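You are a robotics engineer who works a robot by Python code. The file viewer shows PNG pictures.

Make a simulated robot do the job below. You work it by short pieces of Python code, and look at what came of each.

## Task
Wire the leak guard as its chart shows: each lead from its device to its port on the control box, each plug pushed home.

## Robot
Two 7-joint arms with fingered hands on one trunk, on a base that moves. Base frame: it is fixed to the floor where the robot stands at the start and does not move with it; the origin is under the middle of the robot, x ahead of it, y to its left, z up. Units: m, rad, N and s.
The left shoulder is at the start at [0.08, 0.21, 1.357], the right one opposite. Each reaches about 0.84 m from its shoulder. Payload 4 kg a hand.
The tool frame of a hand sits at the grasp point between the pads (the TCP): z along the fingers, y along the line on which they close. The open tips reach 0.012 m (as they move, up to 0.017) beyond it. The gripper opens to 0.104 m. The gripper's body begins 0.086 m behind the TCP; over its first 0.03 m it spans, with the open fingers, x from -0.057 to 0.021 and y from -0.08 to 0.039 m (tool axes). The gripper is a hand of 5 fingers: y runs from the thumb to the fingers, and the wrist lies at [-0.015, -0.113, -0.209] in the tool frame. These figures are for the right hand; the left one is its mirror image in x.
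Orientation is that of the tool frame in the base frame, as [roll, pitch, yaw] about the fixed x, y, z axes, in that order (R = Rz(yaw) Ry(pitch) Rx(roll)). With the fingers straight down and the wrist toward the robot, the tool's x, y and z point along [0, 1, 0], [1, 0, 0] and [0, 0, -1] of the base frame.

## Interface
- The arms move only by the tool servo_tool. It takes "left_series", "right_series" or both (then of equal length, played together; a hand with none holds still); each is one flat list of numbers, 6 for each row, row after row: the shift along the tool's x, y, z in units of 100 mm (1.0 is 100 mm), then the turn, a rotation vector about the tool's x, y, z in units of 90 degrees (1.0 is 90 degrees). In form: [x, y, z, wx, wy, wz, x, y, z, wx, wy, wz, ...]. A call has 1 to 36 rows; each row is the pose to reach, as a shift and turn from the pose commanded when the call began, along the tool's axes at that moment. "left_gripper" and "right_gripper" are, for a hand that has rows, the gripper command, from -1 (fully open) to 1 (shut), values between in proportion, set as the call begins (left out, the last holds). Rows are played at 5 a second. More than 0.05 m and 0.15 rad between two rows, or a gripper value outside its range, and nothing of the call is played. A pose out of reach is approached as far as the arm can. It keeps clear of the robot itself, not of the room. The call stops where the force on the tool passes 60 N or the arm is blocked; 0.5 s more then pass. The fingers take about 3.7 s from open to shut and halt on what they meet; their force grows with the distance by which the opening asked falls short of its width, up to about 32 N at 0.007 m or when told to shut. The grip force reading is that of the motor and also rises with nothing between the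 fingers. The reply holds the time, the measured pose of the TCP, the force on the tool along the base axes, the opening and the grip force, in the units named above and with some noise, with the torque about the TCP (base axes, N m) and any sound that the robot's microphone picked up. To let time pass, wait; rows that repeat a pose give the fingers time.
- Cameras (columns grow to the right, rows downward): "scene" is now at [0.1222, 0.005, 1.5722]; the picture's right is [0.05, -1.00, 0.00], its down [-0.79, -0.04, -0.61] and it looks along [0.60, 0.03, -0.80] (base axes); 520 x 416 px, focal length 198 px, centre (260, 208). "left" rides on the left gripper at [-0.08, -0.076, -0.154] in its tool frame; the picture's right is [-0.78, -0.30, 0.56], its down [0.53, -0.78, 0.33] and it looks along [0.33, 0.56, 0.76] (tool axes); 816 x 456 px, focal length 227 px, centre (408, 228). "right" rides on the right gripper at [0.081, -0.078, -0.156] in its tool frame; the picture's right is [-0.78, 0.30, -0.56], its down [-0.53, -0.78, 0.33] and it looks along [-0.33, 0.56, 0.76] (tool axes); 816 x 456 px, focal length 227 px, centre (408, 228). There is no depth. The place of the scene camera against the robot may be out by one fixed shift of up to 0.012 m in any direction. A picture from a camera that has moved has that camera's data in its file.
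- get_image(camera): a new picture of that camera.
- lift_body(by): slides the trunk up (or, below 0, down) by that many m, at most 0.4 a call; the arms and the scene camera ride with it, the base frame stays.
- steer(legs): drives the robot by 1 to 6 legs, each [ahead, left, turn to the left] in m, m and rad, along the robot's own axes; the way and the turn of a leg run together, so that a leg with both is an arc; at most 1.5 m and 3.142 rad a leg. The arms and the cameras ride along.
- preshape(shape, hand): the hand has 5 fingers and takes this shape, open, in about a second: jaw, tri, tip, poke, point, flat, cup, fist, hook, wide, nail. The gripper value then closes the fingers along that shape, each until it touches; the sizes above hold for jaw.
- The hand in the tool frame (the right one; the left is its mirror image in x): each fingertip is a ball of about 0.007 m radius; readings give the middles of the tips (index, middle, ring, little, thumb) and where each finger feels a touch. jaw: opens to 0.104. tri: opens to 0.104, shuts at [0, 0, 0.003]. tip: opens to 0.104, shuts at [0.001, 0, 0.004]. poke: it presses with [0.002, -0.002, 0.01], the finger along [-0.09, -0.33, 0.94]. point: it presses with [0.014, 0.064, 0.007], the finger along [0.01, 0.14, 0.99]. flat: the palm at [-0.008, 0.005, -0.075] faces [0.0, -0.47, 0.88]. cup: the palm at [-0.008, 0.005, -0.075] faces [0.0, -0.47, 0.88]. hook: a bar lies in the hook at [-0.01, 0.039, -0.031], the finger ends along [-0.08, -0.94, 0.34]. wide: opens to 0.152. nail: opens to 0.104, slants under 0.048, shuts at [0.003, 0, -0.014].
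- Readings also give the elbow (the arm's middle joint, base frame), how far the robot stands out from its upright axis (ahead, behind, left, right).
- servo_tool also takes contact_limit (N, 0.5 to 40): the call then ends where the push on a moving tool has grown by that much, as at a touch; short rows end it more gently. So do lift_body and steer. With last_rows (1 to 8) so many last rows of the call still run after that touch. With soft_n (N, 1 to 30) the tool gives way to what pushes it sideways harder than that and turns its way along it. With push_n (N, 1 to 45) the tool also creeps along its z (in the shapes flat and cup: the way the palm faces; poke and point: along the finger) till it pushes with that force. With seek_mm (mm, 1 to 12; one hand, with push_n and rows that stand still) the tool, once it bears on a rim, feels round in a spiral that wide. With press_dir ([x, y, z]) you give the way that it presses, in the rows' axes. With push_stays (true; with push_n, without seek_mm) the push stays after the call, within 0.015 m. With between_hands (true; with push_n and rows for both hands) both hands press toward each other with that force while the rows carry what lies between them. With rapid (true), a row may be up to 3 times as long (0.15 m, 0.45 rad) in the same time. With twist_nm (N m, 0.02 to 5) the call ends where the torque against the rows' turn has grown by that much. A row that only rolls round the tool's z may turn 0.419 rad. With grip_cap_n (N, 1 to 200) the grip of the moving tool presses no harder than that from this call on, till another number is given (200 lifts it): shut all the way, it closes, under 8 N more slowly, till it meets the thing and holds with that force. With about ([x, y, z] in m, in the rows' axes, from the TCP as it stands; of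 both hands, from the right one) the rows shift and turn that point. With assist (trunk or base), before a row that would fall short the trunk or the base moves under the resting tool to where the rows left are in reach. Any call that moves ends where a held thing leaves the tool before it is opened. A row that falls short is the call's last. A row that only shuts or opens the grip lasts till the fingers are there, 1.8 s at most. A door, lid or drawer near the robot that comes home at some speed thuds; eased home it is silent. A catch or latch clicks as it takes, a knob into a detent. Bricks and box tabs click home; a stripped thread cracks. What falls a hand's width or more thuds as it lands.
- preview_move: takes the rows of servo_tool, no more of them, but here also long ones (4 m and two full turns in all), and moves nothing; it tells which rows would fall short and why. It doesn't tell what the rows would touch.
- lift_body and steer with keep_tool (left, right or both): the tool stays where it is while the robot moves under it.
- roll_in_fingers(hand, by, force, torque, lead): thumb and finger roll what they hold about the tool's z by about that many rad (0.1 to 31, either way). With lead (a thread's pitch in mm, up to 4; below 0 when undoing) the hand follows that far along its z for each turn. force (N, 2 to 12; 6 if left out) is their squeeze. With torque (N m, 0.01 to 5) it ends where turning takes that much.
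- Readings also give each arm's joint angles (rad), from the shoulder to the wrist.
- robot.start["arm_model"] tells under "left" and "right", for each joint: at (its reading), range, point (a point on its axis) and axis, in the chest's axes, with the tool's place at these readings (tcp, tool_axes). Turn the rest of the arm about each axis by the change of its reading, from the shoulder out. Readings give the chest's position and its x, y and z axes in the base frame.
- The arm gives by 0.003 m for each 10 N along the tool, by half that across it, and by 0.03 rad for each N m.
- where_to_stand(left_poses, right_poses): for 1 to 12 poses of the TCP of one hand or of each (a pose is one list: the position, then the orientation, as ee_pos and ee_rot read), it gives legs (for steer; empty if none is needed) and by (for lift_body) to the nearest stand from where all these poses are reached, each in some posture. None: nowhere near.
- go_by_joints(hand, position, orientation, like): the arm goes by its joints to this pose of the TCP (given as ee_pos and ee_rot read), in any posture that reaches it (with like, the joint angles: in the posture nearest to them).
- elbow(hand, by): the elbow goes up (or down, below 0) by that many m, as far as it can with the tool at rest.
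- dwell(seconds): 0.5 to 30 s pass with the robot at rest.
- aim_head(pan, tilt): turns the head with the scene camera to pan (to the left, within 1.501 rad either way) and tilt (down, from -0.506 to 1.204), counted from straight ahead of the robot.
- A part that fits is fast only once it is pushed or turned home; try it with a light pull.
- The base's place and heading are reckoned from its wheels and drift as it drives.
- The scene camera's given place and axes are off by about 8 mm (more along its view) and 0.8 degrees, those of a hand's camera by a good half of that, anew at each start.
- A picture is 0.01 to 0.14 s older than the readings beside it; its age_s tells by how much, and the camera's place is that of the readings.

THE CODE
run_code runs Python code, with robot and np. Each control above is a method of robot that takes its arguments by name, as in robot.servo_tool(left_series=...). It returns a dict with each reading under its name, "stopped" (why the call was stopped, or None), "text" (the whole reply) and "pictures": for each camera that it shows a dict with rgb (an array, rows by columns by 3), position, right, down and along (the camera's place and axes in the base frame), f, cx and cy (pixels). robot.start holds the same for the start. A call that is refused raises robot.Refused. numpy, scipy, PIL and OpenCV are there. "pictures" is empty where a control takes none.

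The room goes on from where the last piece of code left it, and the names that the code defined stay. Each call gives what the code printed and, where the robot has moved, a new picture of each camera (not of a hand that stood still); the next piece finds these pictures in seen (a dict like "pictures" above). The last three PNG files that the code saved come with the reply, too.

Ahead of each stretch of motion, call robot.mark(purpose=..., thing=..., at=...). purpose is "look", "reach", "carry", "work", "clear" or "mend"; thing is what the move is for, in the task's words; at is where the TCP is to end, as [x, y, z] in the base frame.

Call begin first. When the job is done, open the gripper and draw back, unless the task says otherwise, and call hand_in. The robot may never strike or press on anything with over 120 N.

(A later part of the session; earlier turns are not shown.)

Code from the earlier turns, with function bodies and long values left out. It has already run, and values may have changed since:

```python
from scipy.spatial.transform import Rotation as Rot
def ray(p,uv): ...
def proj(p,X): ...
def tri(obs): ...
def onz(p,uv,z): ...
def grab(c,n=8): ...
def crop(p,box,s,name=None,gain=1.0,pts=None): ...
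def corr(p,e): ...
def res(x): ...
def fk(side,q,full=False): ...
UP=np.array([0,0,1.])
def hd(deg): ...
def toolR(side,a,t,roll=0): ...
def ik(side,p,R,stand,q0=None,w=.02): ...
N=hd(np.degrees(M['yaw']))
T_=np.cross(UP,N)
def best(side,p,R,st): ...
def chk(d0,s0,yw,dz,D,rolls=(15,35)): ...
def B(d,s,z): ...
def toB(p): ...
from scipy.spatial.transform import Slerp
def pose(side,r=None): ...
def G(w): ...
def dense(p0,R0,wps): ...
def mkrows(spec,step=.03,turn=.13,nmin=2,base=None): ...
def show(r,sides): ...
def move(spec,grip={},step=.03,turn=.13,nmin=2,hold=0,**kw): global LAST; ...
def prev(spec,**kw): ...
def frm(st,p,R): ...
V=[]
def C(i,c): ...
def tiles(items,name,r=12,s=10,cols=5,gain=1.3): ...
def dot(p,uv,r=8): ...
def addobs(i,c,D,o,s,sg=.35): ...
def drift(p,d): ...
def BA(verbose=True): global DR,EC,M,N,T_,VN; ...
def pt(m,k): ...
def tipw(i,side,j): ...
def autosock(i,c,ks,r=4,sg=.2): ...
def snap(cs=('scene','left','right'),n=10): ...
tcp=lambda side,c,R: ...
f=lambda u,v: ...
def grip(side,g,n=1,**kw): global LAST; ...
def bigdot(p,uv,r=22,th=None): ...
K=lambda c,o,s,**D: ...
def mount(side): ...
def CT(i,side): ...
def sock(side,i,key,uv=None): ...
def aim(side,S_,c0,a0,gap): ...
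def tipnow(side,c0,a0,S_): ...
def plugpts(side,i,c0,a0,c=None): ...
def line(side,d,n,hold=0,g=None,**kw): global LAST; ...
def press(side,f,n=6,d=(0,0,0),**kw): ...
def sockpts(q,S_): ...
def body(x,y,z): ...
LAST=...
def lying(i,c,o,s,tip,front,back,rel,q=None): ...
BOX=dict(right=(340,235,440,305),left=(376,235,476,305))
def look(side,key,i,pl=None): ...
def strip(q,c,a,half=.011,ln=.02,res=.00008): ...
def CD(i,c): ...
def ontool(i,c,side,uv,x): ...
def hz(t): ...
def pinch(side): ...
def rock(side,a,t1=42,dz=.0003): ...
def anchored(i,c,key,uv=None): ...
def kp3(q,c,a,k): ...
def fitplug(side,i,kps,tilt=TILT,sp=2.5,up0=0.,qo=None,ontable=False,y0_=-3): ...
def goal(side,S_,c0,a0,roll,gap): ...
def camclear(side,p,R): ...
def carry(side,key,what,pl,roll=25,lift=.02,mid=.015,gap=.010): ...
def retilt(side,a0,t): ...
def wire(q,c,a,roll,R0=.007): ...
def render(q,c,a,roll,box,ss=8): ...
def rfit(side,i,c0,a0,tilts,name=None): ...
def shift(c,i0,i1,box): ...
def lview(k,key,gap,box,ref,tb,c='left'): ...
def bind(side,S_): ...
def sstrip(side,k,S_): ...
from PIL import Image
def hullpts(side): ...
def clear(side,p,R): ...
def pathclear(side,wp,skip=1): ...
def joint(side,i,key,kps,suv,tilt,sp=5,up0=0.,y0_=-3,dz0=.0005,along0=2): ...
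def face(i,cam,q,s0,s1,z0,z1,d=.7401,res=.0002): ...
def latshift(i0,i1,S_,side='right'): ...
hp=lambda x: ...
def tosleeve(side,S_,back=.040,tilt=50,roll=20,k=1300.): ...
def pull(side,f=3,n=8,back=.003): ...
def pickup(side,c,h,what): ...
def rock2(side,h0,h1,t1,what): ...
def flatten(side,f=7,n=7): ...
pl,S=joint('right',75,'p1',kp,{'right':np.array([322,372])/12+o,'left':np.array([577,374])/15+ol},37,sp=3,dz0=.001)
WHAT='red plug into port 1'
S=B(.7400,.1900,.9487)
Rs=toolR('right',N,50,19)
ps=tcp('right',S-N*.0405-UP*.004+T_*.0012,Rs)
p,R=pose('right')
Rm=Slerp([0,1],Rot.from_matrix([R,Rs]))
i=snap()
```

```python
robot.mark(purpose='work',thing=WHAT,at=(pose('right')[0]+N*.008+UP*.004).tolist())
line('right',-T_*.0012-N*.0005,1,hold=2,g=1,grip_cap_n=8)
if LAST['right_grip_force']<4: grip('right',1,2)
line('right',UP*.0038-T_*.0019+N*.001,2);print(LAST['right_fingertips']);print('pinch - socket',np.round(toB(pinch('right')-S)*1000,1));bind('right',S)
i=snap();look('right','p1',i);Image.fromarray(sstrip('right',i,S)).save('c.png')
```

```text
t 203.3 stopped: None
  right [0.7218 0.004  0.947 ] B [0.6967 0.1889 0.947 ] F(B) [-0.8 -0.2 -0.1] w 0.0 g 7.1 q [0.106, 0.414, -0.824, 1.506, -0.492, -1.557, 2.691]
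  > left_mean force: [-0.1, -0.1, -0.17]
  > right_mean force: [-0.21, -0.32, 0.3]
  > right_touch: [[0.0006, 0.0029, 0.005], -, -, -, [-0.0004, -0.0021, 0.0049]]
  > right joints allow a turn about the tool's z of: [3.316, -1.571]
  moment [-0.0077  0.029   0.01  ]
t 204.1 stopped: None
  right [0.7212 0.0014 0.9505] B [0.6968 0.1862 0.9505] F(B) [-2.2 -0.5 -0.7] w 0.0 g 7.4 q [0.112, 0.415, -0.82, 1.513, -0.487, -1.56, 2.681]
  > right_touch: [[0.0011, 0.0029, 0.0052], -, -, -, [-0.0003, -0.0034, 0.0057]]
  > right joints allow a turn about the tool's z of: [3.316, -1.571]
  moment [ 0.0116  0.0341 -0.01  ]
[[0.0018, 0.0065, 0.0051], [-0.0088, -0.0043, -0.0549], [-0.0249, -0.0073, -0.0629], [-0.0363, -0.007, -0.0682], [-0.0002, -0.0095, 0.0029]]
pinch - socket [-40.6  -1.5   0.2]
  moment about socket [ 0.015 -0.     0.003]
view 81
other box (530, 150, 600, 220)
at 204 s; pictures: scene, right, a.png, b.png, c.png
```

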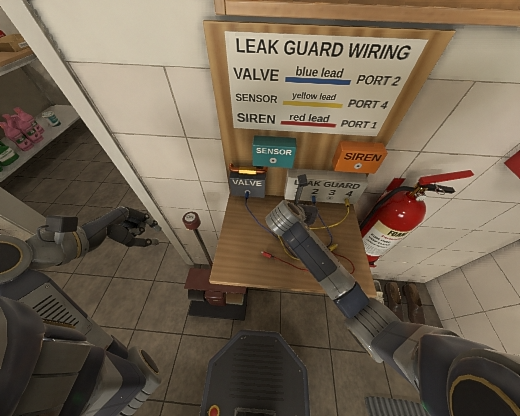

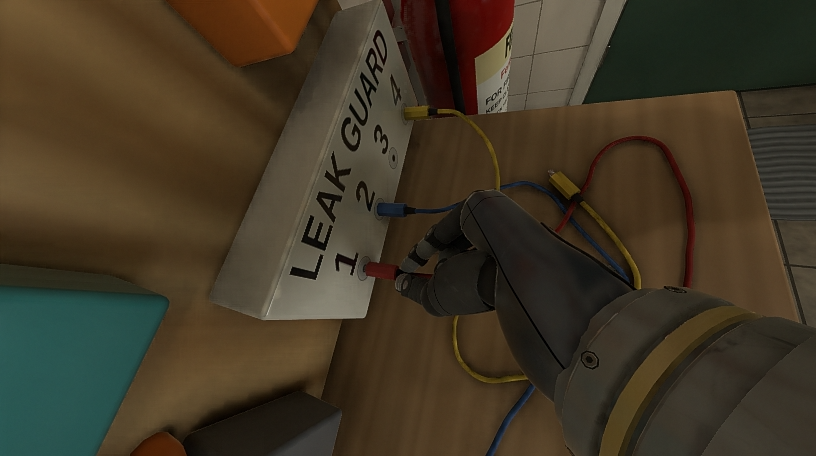

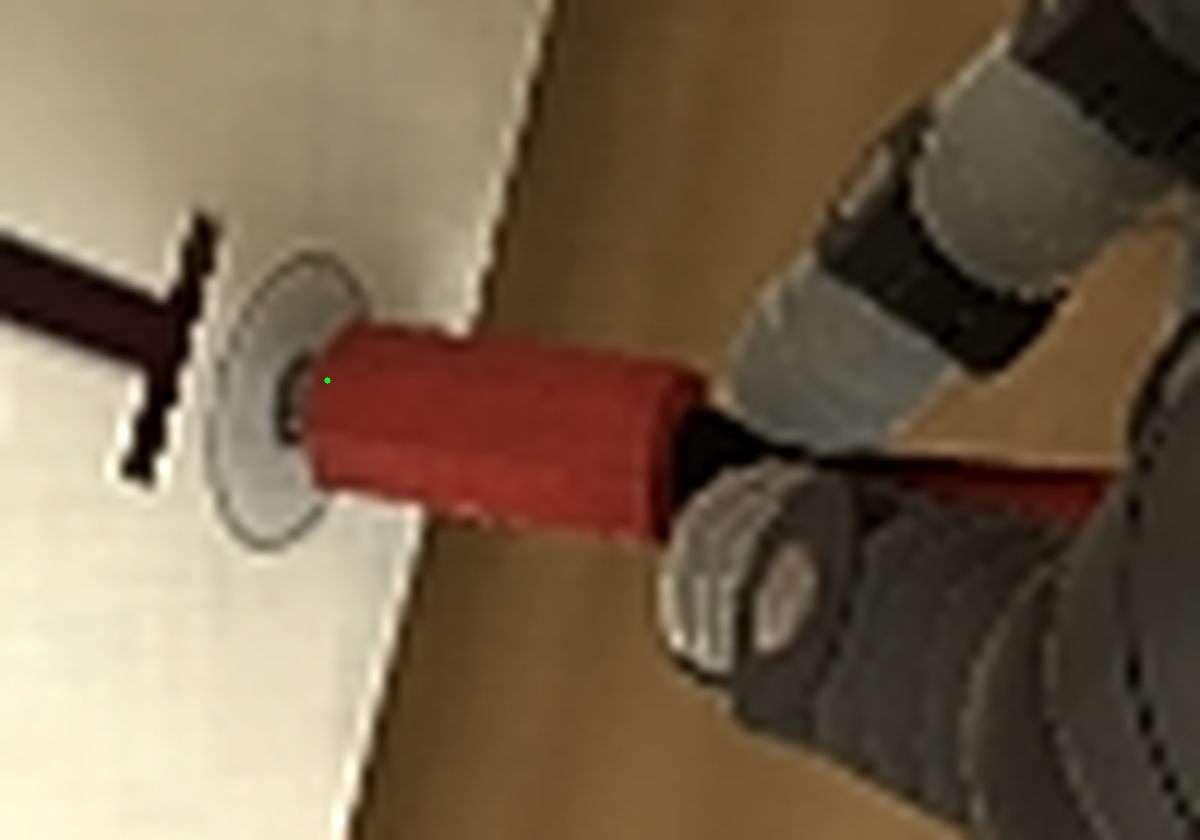

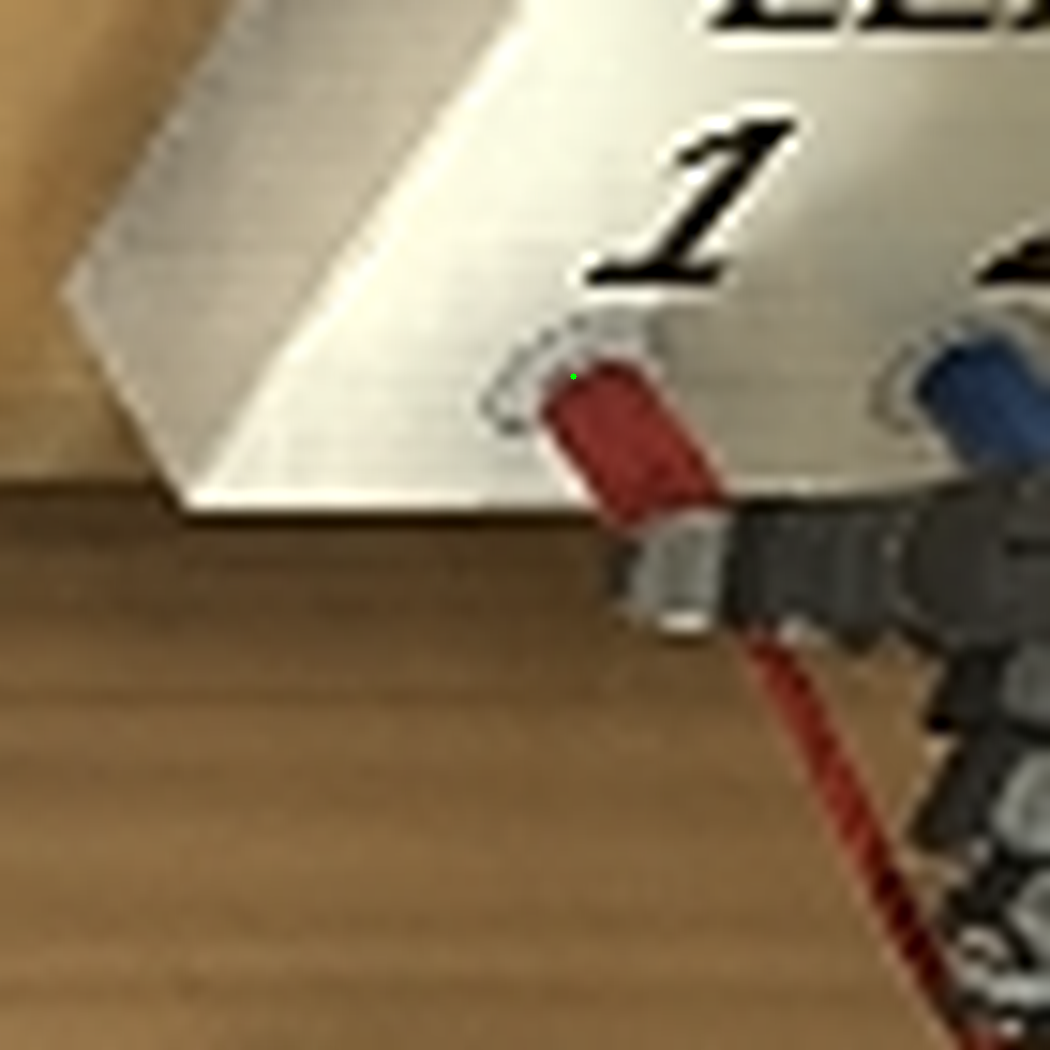

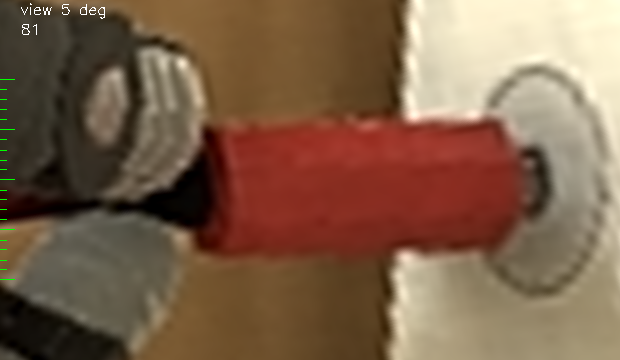

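```python
def home(side,S_,d,f=18,n=10):
    press(side,f,n,d=d);print(LAST[side+'_fingertips']);print('pinch - socket',np.round(toB(pinch(side)-S_)*1000,1));bind(side,S_)
    i=snap();ims=[sstrip(side,i,S_)]
    if 'snap' in LAST['text']:
        robot.mark(purpose='work',thing=WHAT+': light pull to check',at=(pose(side)[0]-N*.005).tolist())
        pull(side,3,7,.002);print('pinch - socket',np.round(toB(pinch(side)-S_)*1000,1));i=snap();ims.append(sstrip(side,i,S_))
    Image.fromarray(np.vstack(ims)).save('c.png');return i
i=home('right',S,T_*.0013+UP*.0006)
crop(V[i]['right'],BOX['right'],12,'a.png',1.7);crop(V[i]['left'],(440,130,760,330),5,'b.png',1.5)
```

```text
t 206.4 stopped: None
  right [ 0.7294 -0.0005  0.9505] B [0.7052 0.1865 0.9505] F(B) [-15.4  -2.8   0.1] w 0.0 g 7.5 q [0.096, 0.45, -0.805, 1.475, -0.463, -1.557, 2.677]
  > left_mean force: [0.04, -0.02, -0.15]
  > right_mean force: [-12.44, 1.27, -0.08]
  > right_touch: [[0.0004, 0.0047, 0.0067], -, -, -, [-0.0052, -0.002, 0.0038]]
  > right joints allow a turn about the tool's z of: [3.316, -1.571]
  moment [ 0.0059  0.0947 -0.08  ]
[[0.0012, 0.008, 0.0055], [-0.0083, -0.0025, -0.0582], [-0.0252, -0.0047, -0.066], [-0.037, -0.0052, -0.071], [-0.0054, -0.0075, 0.0026]]
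pinch - socket [-32.2  -1.2   0.2]
  moment about socket [ 0.011  0.07  -0.036]
view 82
at 206 s; pictures: scene, right, c.png, a.png, b.png
```

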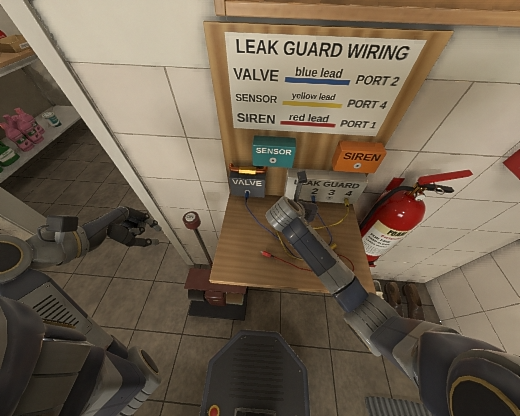

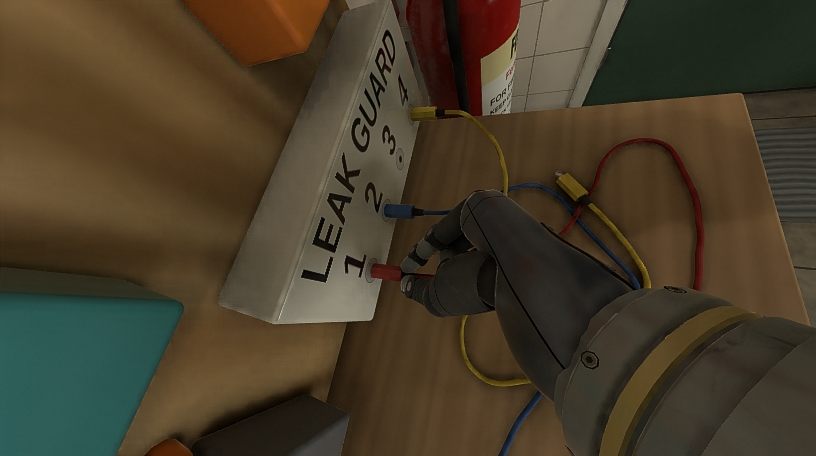

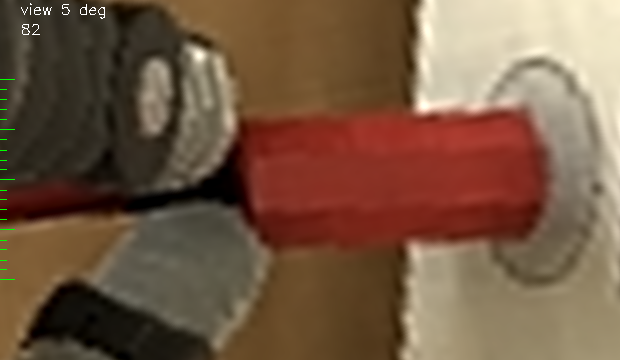

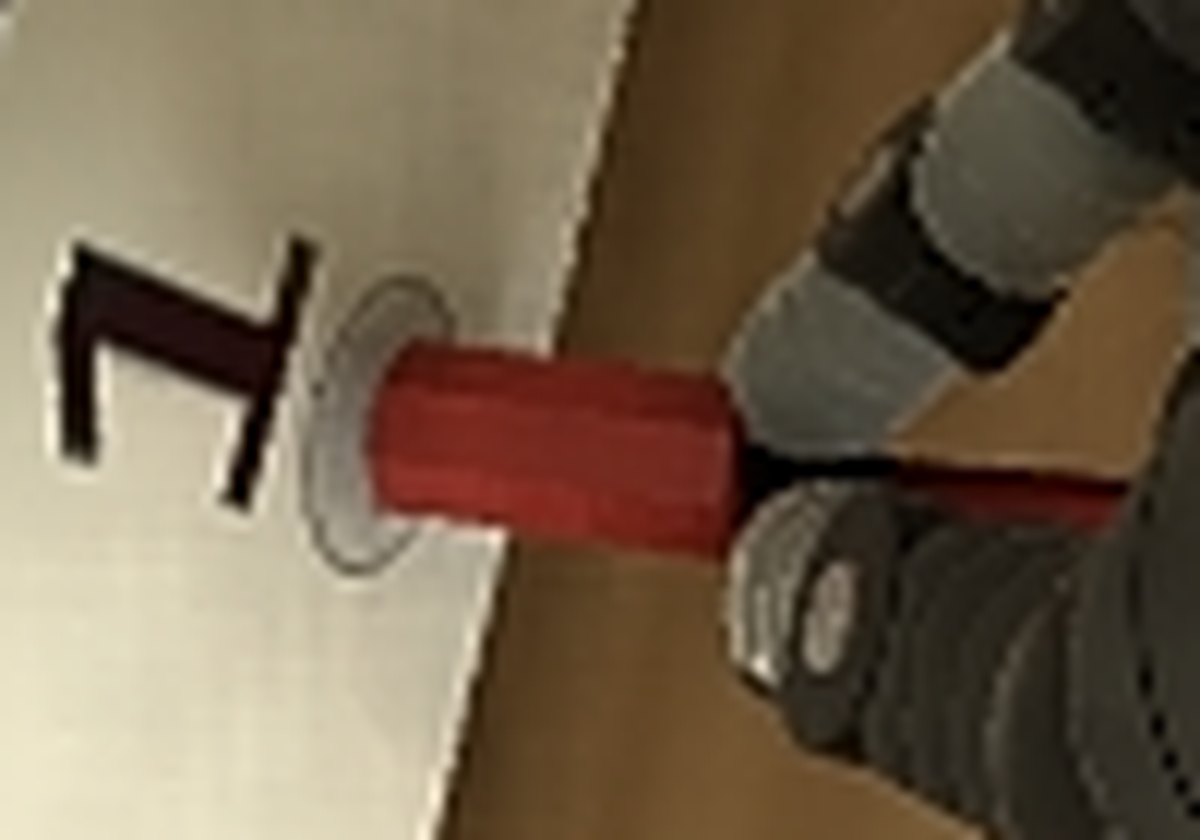

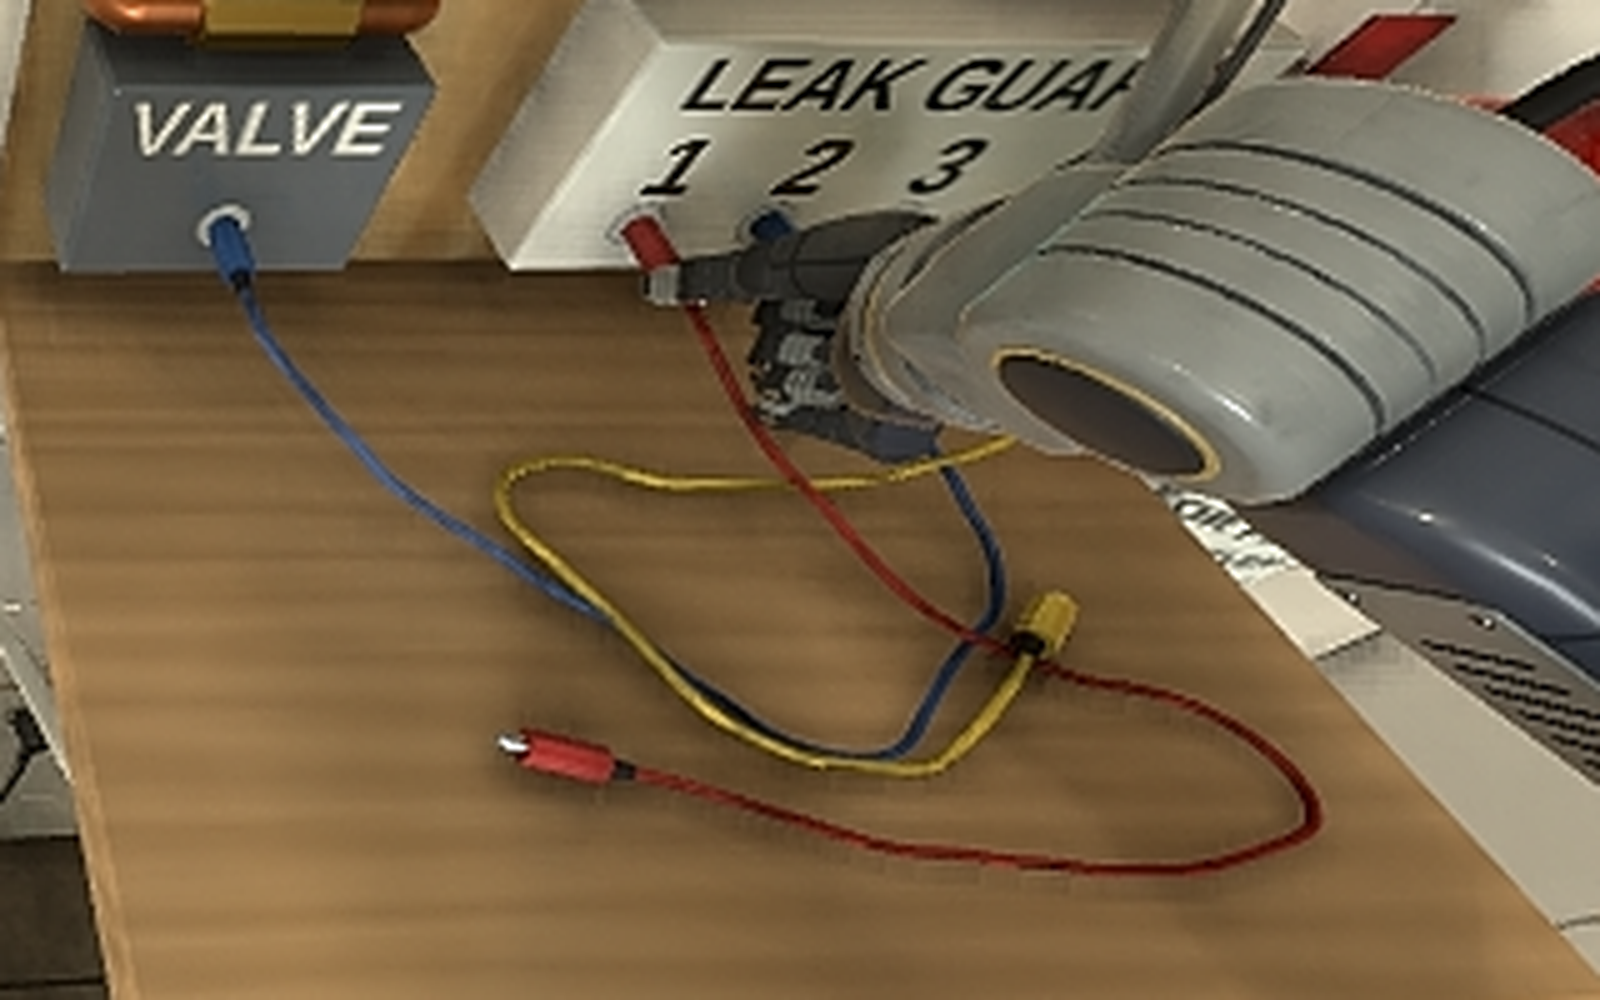

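```python
i=home('right',S,T_*.0016+UP*.0014,f=20,n=7)
crop(V[i]['right'],BOX['right'],12,'a.png',1.7);crop(V[i]['left'],(530,150,600,220),15,'b.png',1.7)
```

```text
t 207.9 stopped: None
  right [0.73   0.0002 0.9529] B [0.7056 0.1873 0.9529] F(B) [-19.4  -1.7   1.4] w 0.0 g 7.7 q [0.087, 0.463, -0.799, 1.466, -0.456, -1.562, 2.677]
  > left_mean force: [-0.27, -0.07, -0.12]
  > right_mean force: [-18.77, 1.87, 1.05]
  > right_touch: [[0.0023, 0.005, 0.0064], -, -, -, [-0.006, -0.0016, 0.004]]
  > right joints allow a turn about the tool's z of: [3.316, -1.571]
  > heard: snap
  moment [-0.0179  0.0677 -0.13  ]
[[0.0012, 0.008, 0.0055], [-0.0083, -0.0025, -0.0582], [-0.0252, -0.0047, -0.066], [-0.037, -0.0052, -0.071], [-0.0054, -0.0075, 0.0026]]
pinch - socket [-31.8  -0.4   2.6]
  moment about socket [-0.014  0.034 -0.123]
view 83
t 210.2 stopped: None
  right [0.7209 0.0043 0.9523] B [0.6957 0.1889 0.9523] F(B) [-0.  -0.6  1.1] w 0.0 g 7.9 q [0.098, 0.417, -0.808, 1.518, -0.492, -1.566, 2.674]
  > left_mean force: [0.15, 0.04, 0.17]
  > right_mean force: [0.16, -1.01, 1.56]
  > right joints allow a turn about the tool's z of: [3.316, -1.571]
  moment [ 0.058   0.0154 -0.02  ]
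pinch - socket [-41.6   1.3   2. ]
view 84
at 210 s; pictures: scene, right, c.png, a.png, b.png
```

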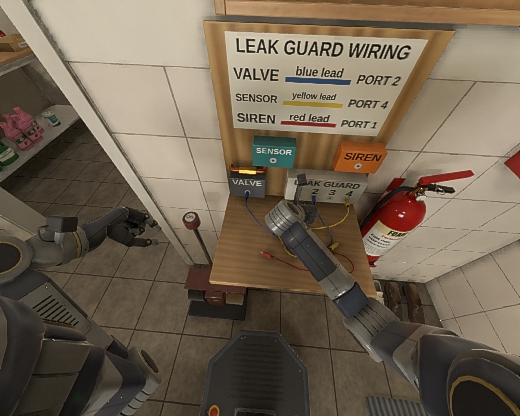

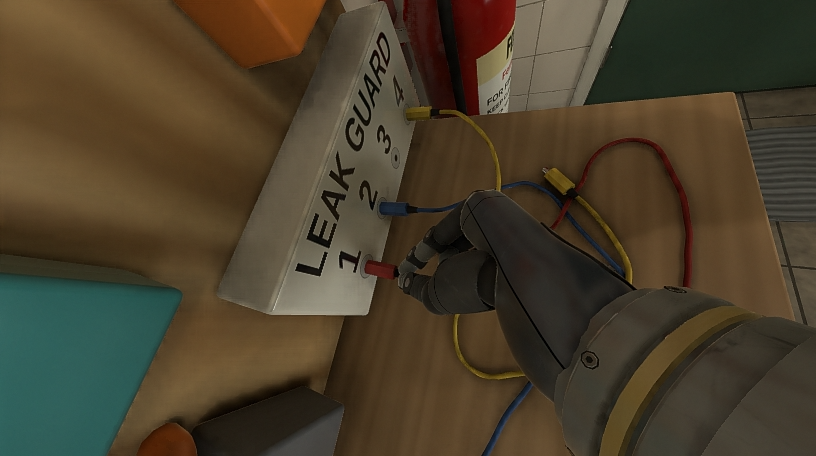

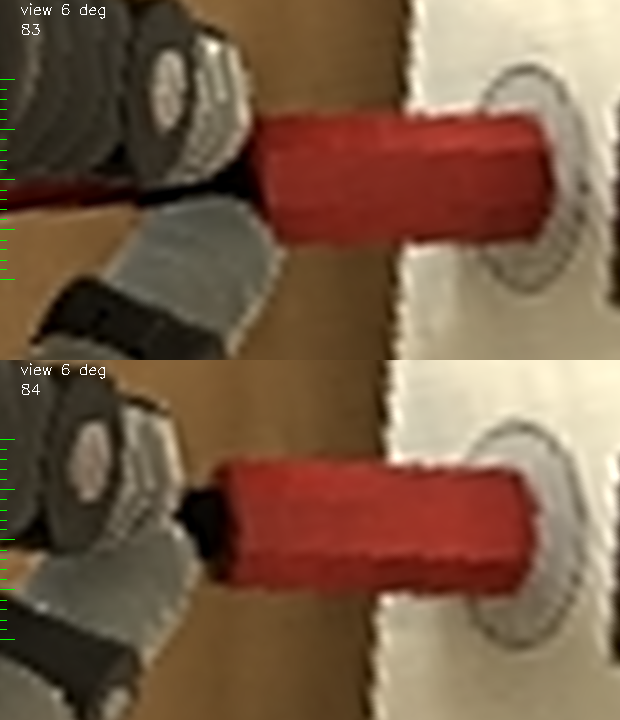

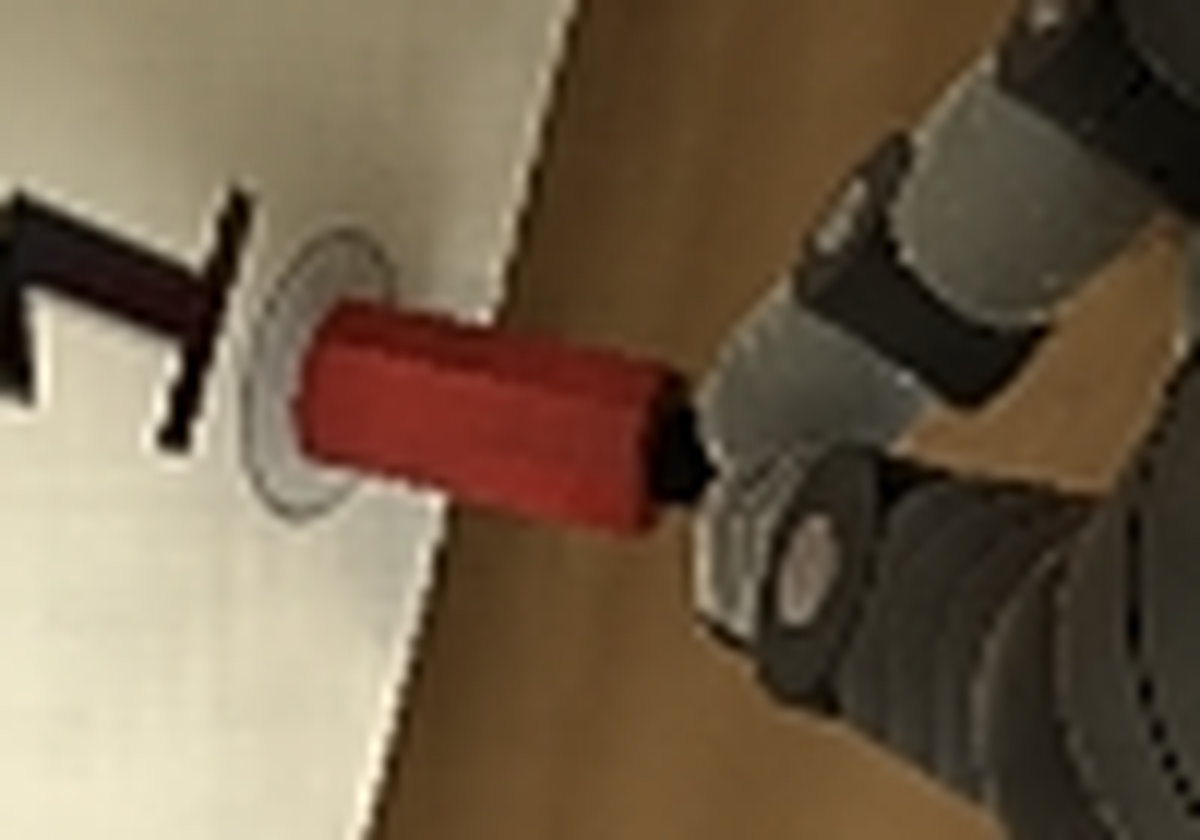

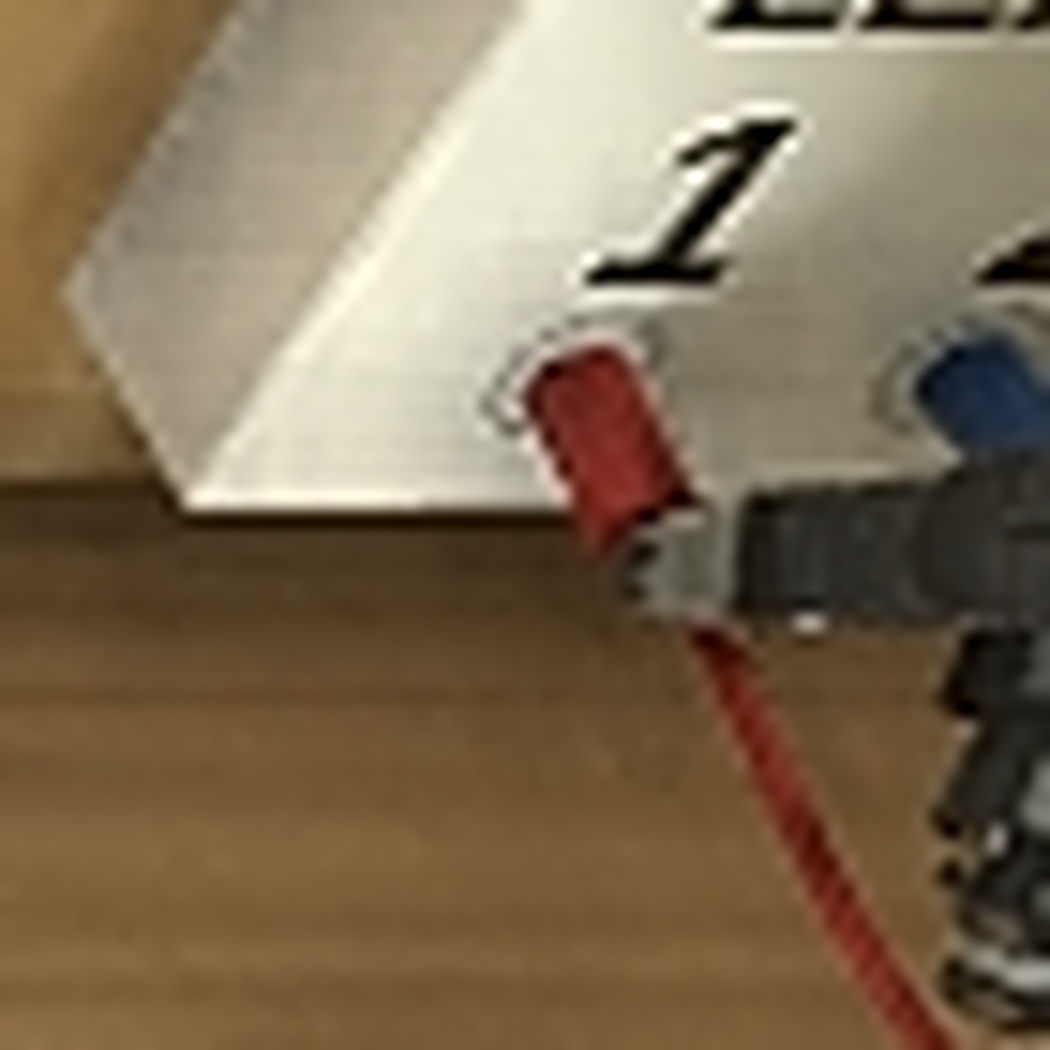

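```python
robot.mark(purpose='mend',thing=WHAT,at=(pose('right')[0]+N*.004-UP*.004).tolist())
grip('right',G(.014))
line('right',N*.0045-UP*.0042-T_*.001,2);print('pinch - socket',np.round(toB(pinch('right')-S)*1000,1))
i=snap();look('right','p1',i);Image.fromarray(np.vstack([sstrip('right',k,S) for k in (83,84,i)])).save('c.png')
```

```text
t 211.3 stopped: None
  right [0.7222 0.0045 0.9522] B [0.6969 0.1895 0.9522] F(B) [-0.1  0.8 -0.2] w 0.0154 g 0.1 q [0.096, 0.417, -0.81, 1.517, -0.492, -1.566, 2.676]
  > left_mean force: [0.11, -0.1, 0.13]
  > right_mean force: [0.27, -0.47, 1.16]
  > right joints allow a turn about the tool's z of: [3.316, -1.571]
[[0.001, 0.0141, 0.0038], [-0.008, -0.0026, -0.0472], [-0.0252, -0.0066, -0.056], [-0.0363, -0.0066, -0.063], [0.0001, -0.0149, 0.0029]]
t 212.2 stopped: None
  right [0.726  0.0024 0.9472] B [0.7011 0.1884 0.9472] F(B) [-0.5  0.5 -0.5] w 0.0154 g 0.2 q [0.096, 0.424, -0.805, 1.492, -0.489, -1.546, 2.683]
  > right joints allow a turn about the tool's z of: [3.316, -1.571]
  moment [0.0071 0.0122 0.04  ]
pinch - socket [-36.2   0.7  -3.1]
view 85
other box (530, 150, 600, 220)
at 212 s; pictures: scene, right, a.png, b.png, c.png
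```

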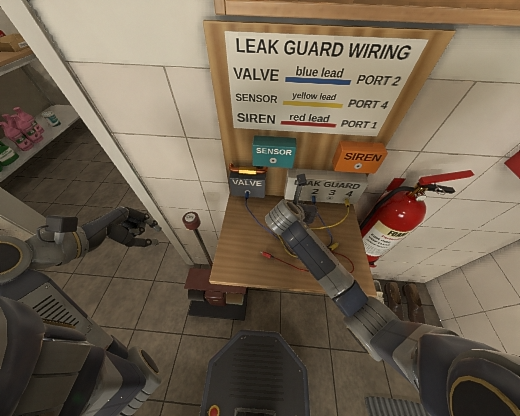

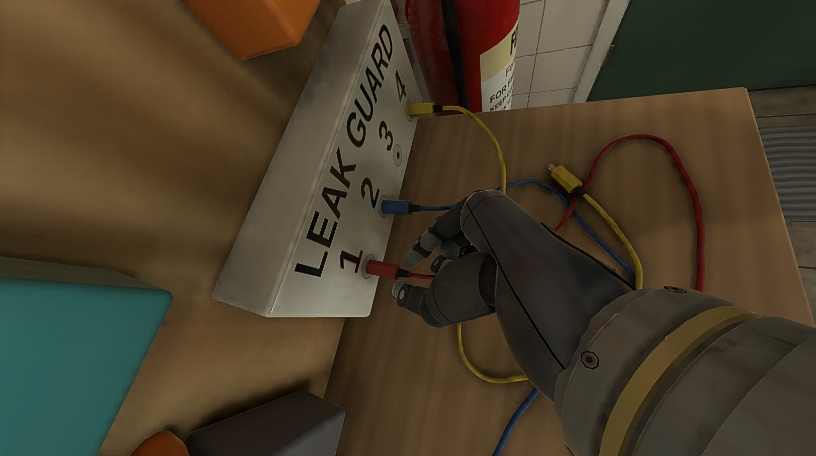

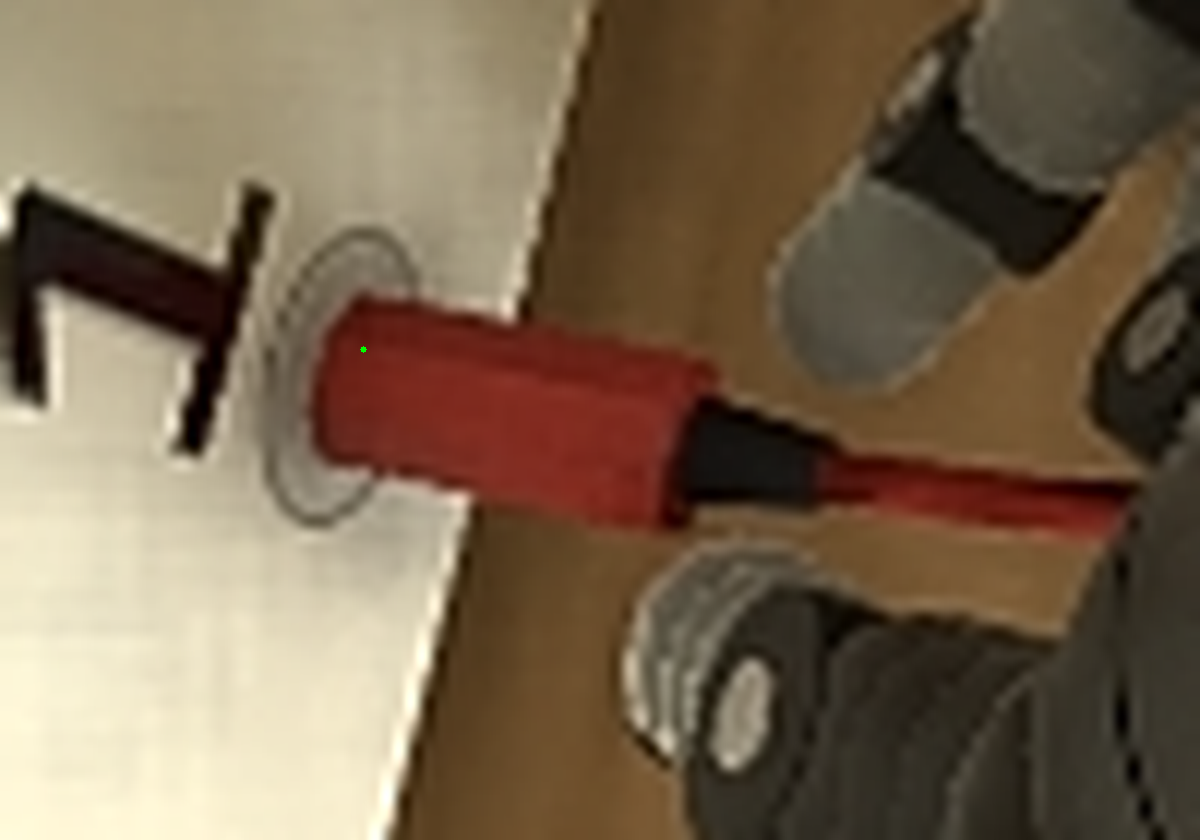

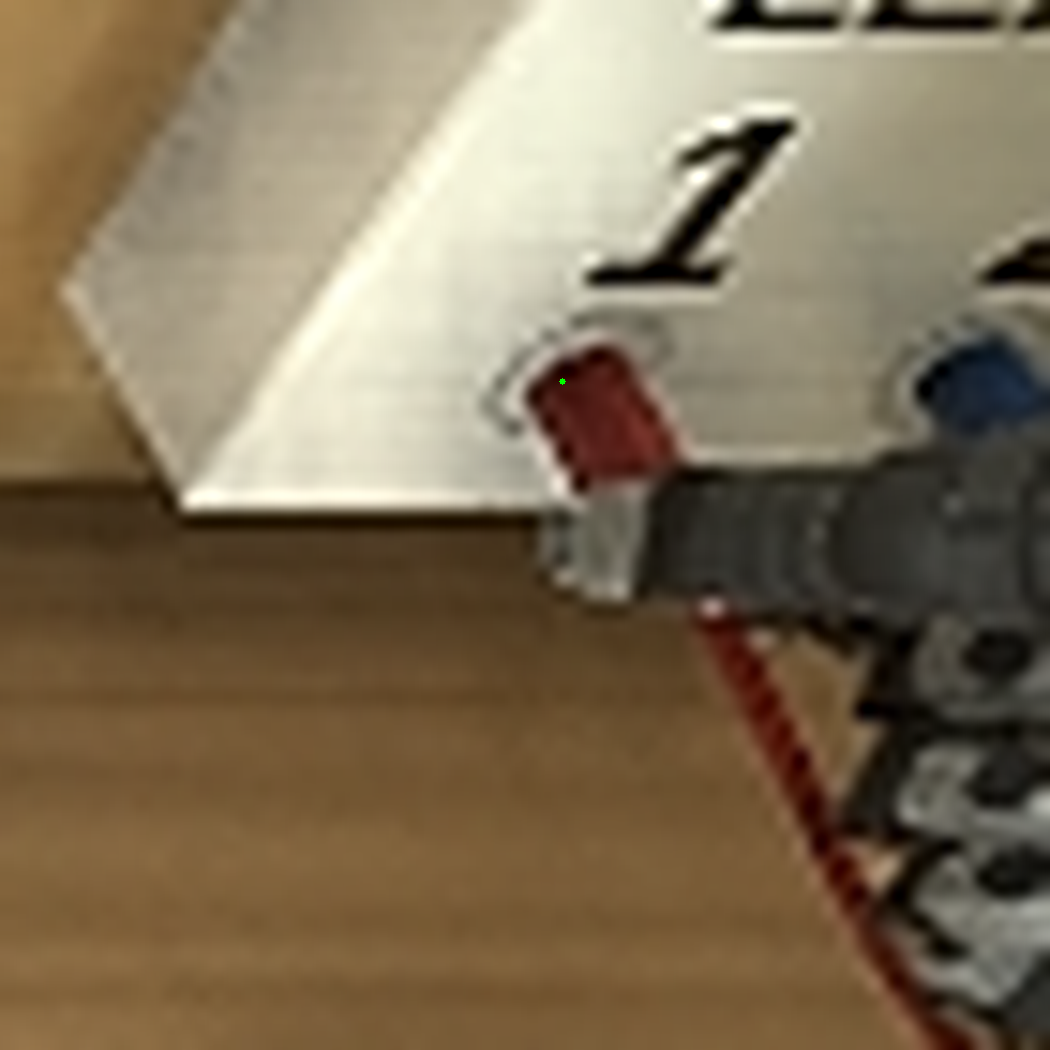

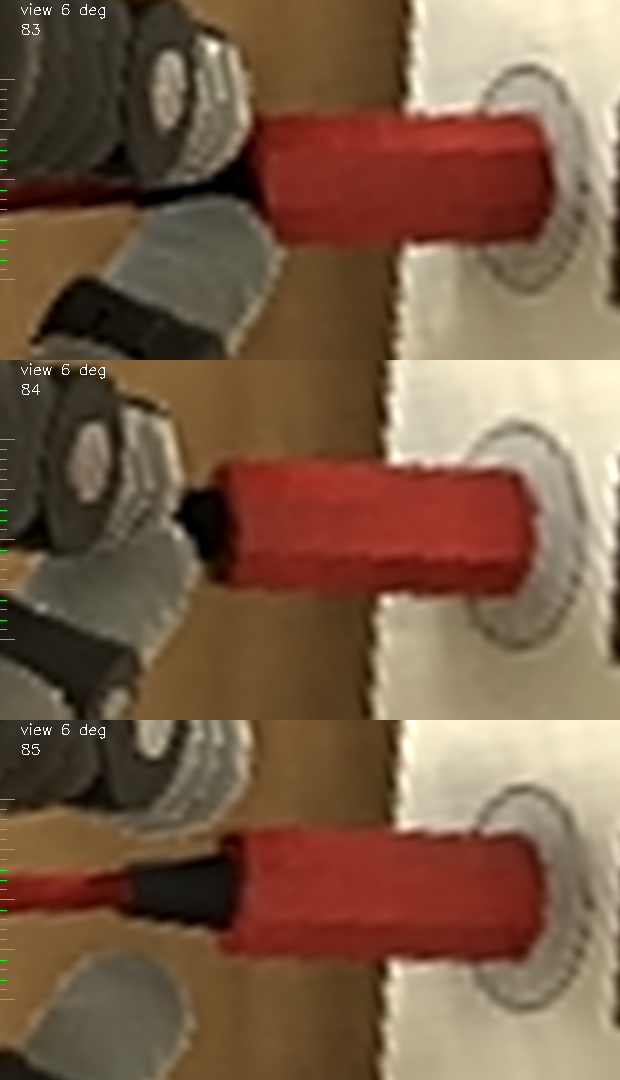

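```python
robot.mark(purpose='work',thing=WHAT,at=(pose('right')[0]+N*.005+UP*.002).tolist())
line('right',-T_*.0007-N*.0007-UP*.0003,1,hold=2,g=1,grip_cap_n=8)
if LAST['right_grip_force']<4: grip('right',1,2)
print(LAST['right_fingertips'])
press('right',16,7,d=UP*.0018-T_*.0004);print(LAST['right_fingertips']);print('pinch - socket',np.round(toB(pinch('right')-S)*1000,1));bind('right',S);i=snap()
robot.mark(purpose='work',thing=WHAT+': light pull to check',at=(pose('right')[0]-N*.005).tolist())
pull('right',3,7,.002);print('pinch - socket',np.round(toB(pinch('right')-S)*1000,1));i=snap()
Image.fromarray(np.vstack([sstrip('right',k,S) for k in (83,i-1,i)])).save('c.png')
crop(V[i]['right'],BOX['right'],12,'a.png',1.7);crop(V[i]['left'],(440,130,760,330),5,'b.png',1.5)
```

```text
t 213.3 stopped: None
  right [0.7241 0.0022 0.9468] B [0.6993 0.1877 0.9468] F(B) [-0.8  0.1 -0.4] w 0.0014 g 8.1 q [0.099, 0.417, -0.806, 1.497, -0.492, -1.545, 2.679]
  > left_mean force: [-0.02, 0.21, -0.01]
  > right_mean force: [-0.22, 0.01, 0.08]
  > right_touch: [[0.0004, 0.0018, 0.0056], -, -, -, [0.0002, -0.0042, 0.0033]]
  > right joints allow a turn about the tool's z of: [3.316, -1.571]
  moment [ 0.0122 -0.0071  0.01  ]
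[[0.0007, 0.0072, 0.0039], [-0.0083, -0.0041, -0.0477], [-0.0249, -0.007, -0.0557], [-0.0364, -0.0081, -0.0616], [0.0004, -0.0105, 0.0029]]
t 214.9 stopped: None
  right [0.7293 0.0001 0.9492] B [0.7049 0.187  0.9492] F(B) [-14.6  -0.8   0.6] w 0.0 g 7.6 q [0.091, 0.443, -0.792, 1.471, -0.471, -1.545, 2.674]
  > left_mean force: [0.05, 0.06, 0.12]
  > right_mean force: [-11.01, 2.4, 1.03]
  > right_touch: [[0.0009, 0.0042, 0.007], -, -, -, [-0.004, -0.0029, 0.0041]]
  > right joints allow a turn about the tool's z of: [3.316, -1.571]
  moment [ 0.0258  0.0586 -0.05  ]
[[0.0007, 0.0072, 0.0039], [-0.008, -0.0023, -0.059], [-0.0245, -0.006, -0.0644], [-0.0371, -0.0067, -0.0703], [-0.0037, -0.0084, 0.0027]]
pinch - socket [-32.4  -0.6  -1.1]
  moment about socket [ 0.024  0.072 -0.067]
view 86
t 216.5 stopped: None
  right [0.7232 0.0013 0.95  ] B [0.6987 0.1866 0.95  ] F(B) [ 2.  -0.7  1.2] w 0.0 g 4.6 q [0.096, 0.412, -0.798, 1.51, -0.499, -1.55, 2.672]
  > left_mean force: [-0.02, 0.25, -0.17]
  > right_mean force: [3.04, -1.29, 0.87]
  > right_touch: [[0.0002, 0.0018, 0.0061], -, -, -, [-0.0014, -0.0028, 0.0057]]
  > right joints allow a turn about the tool's z of: [3.316, -1.571]
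  moment [-0.0162 -0.056   0.01  ]
pinch - socket [-38.6  -1.   -0.3]
view 87
at 217 s; pictures: scene, right, c.png, a.png, b.png
```

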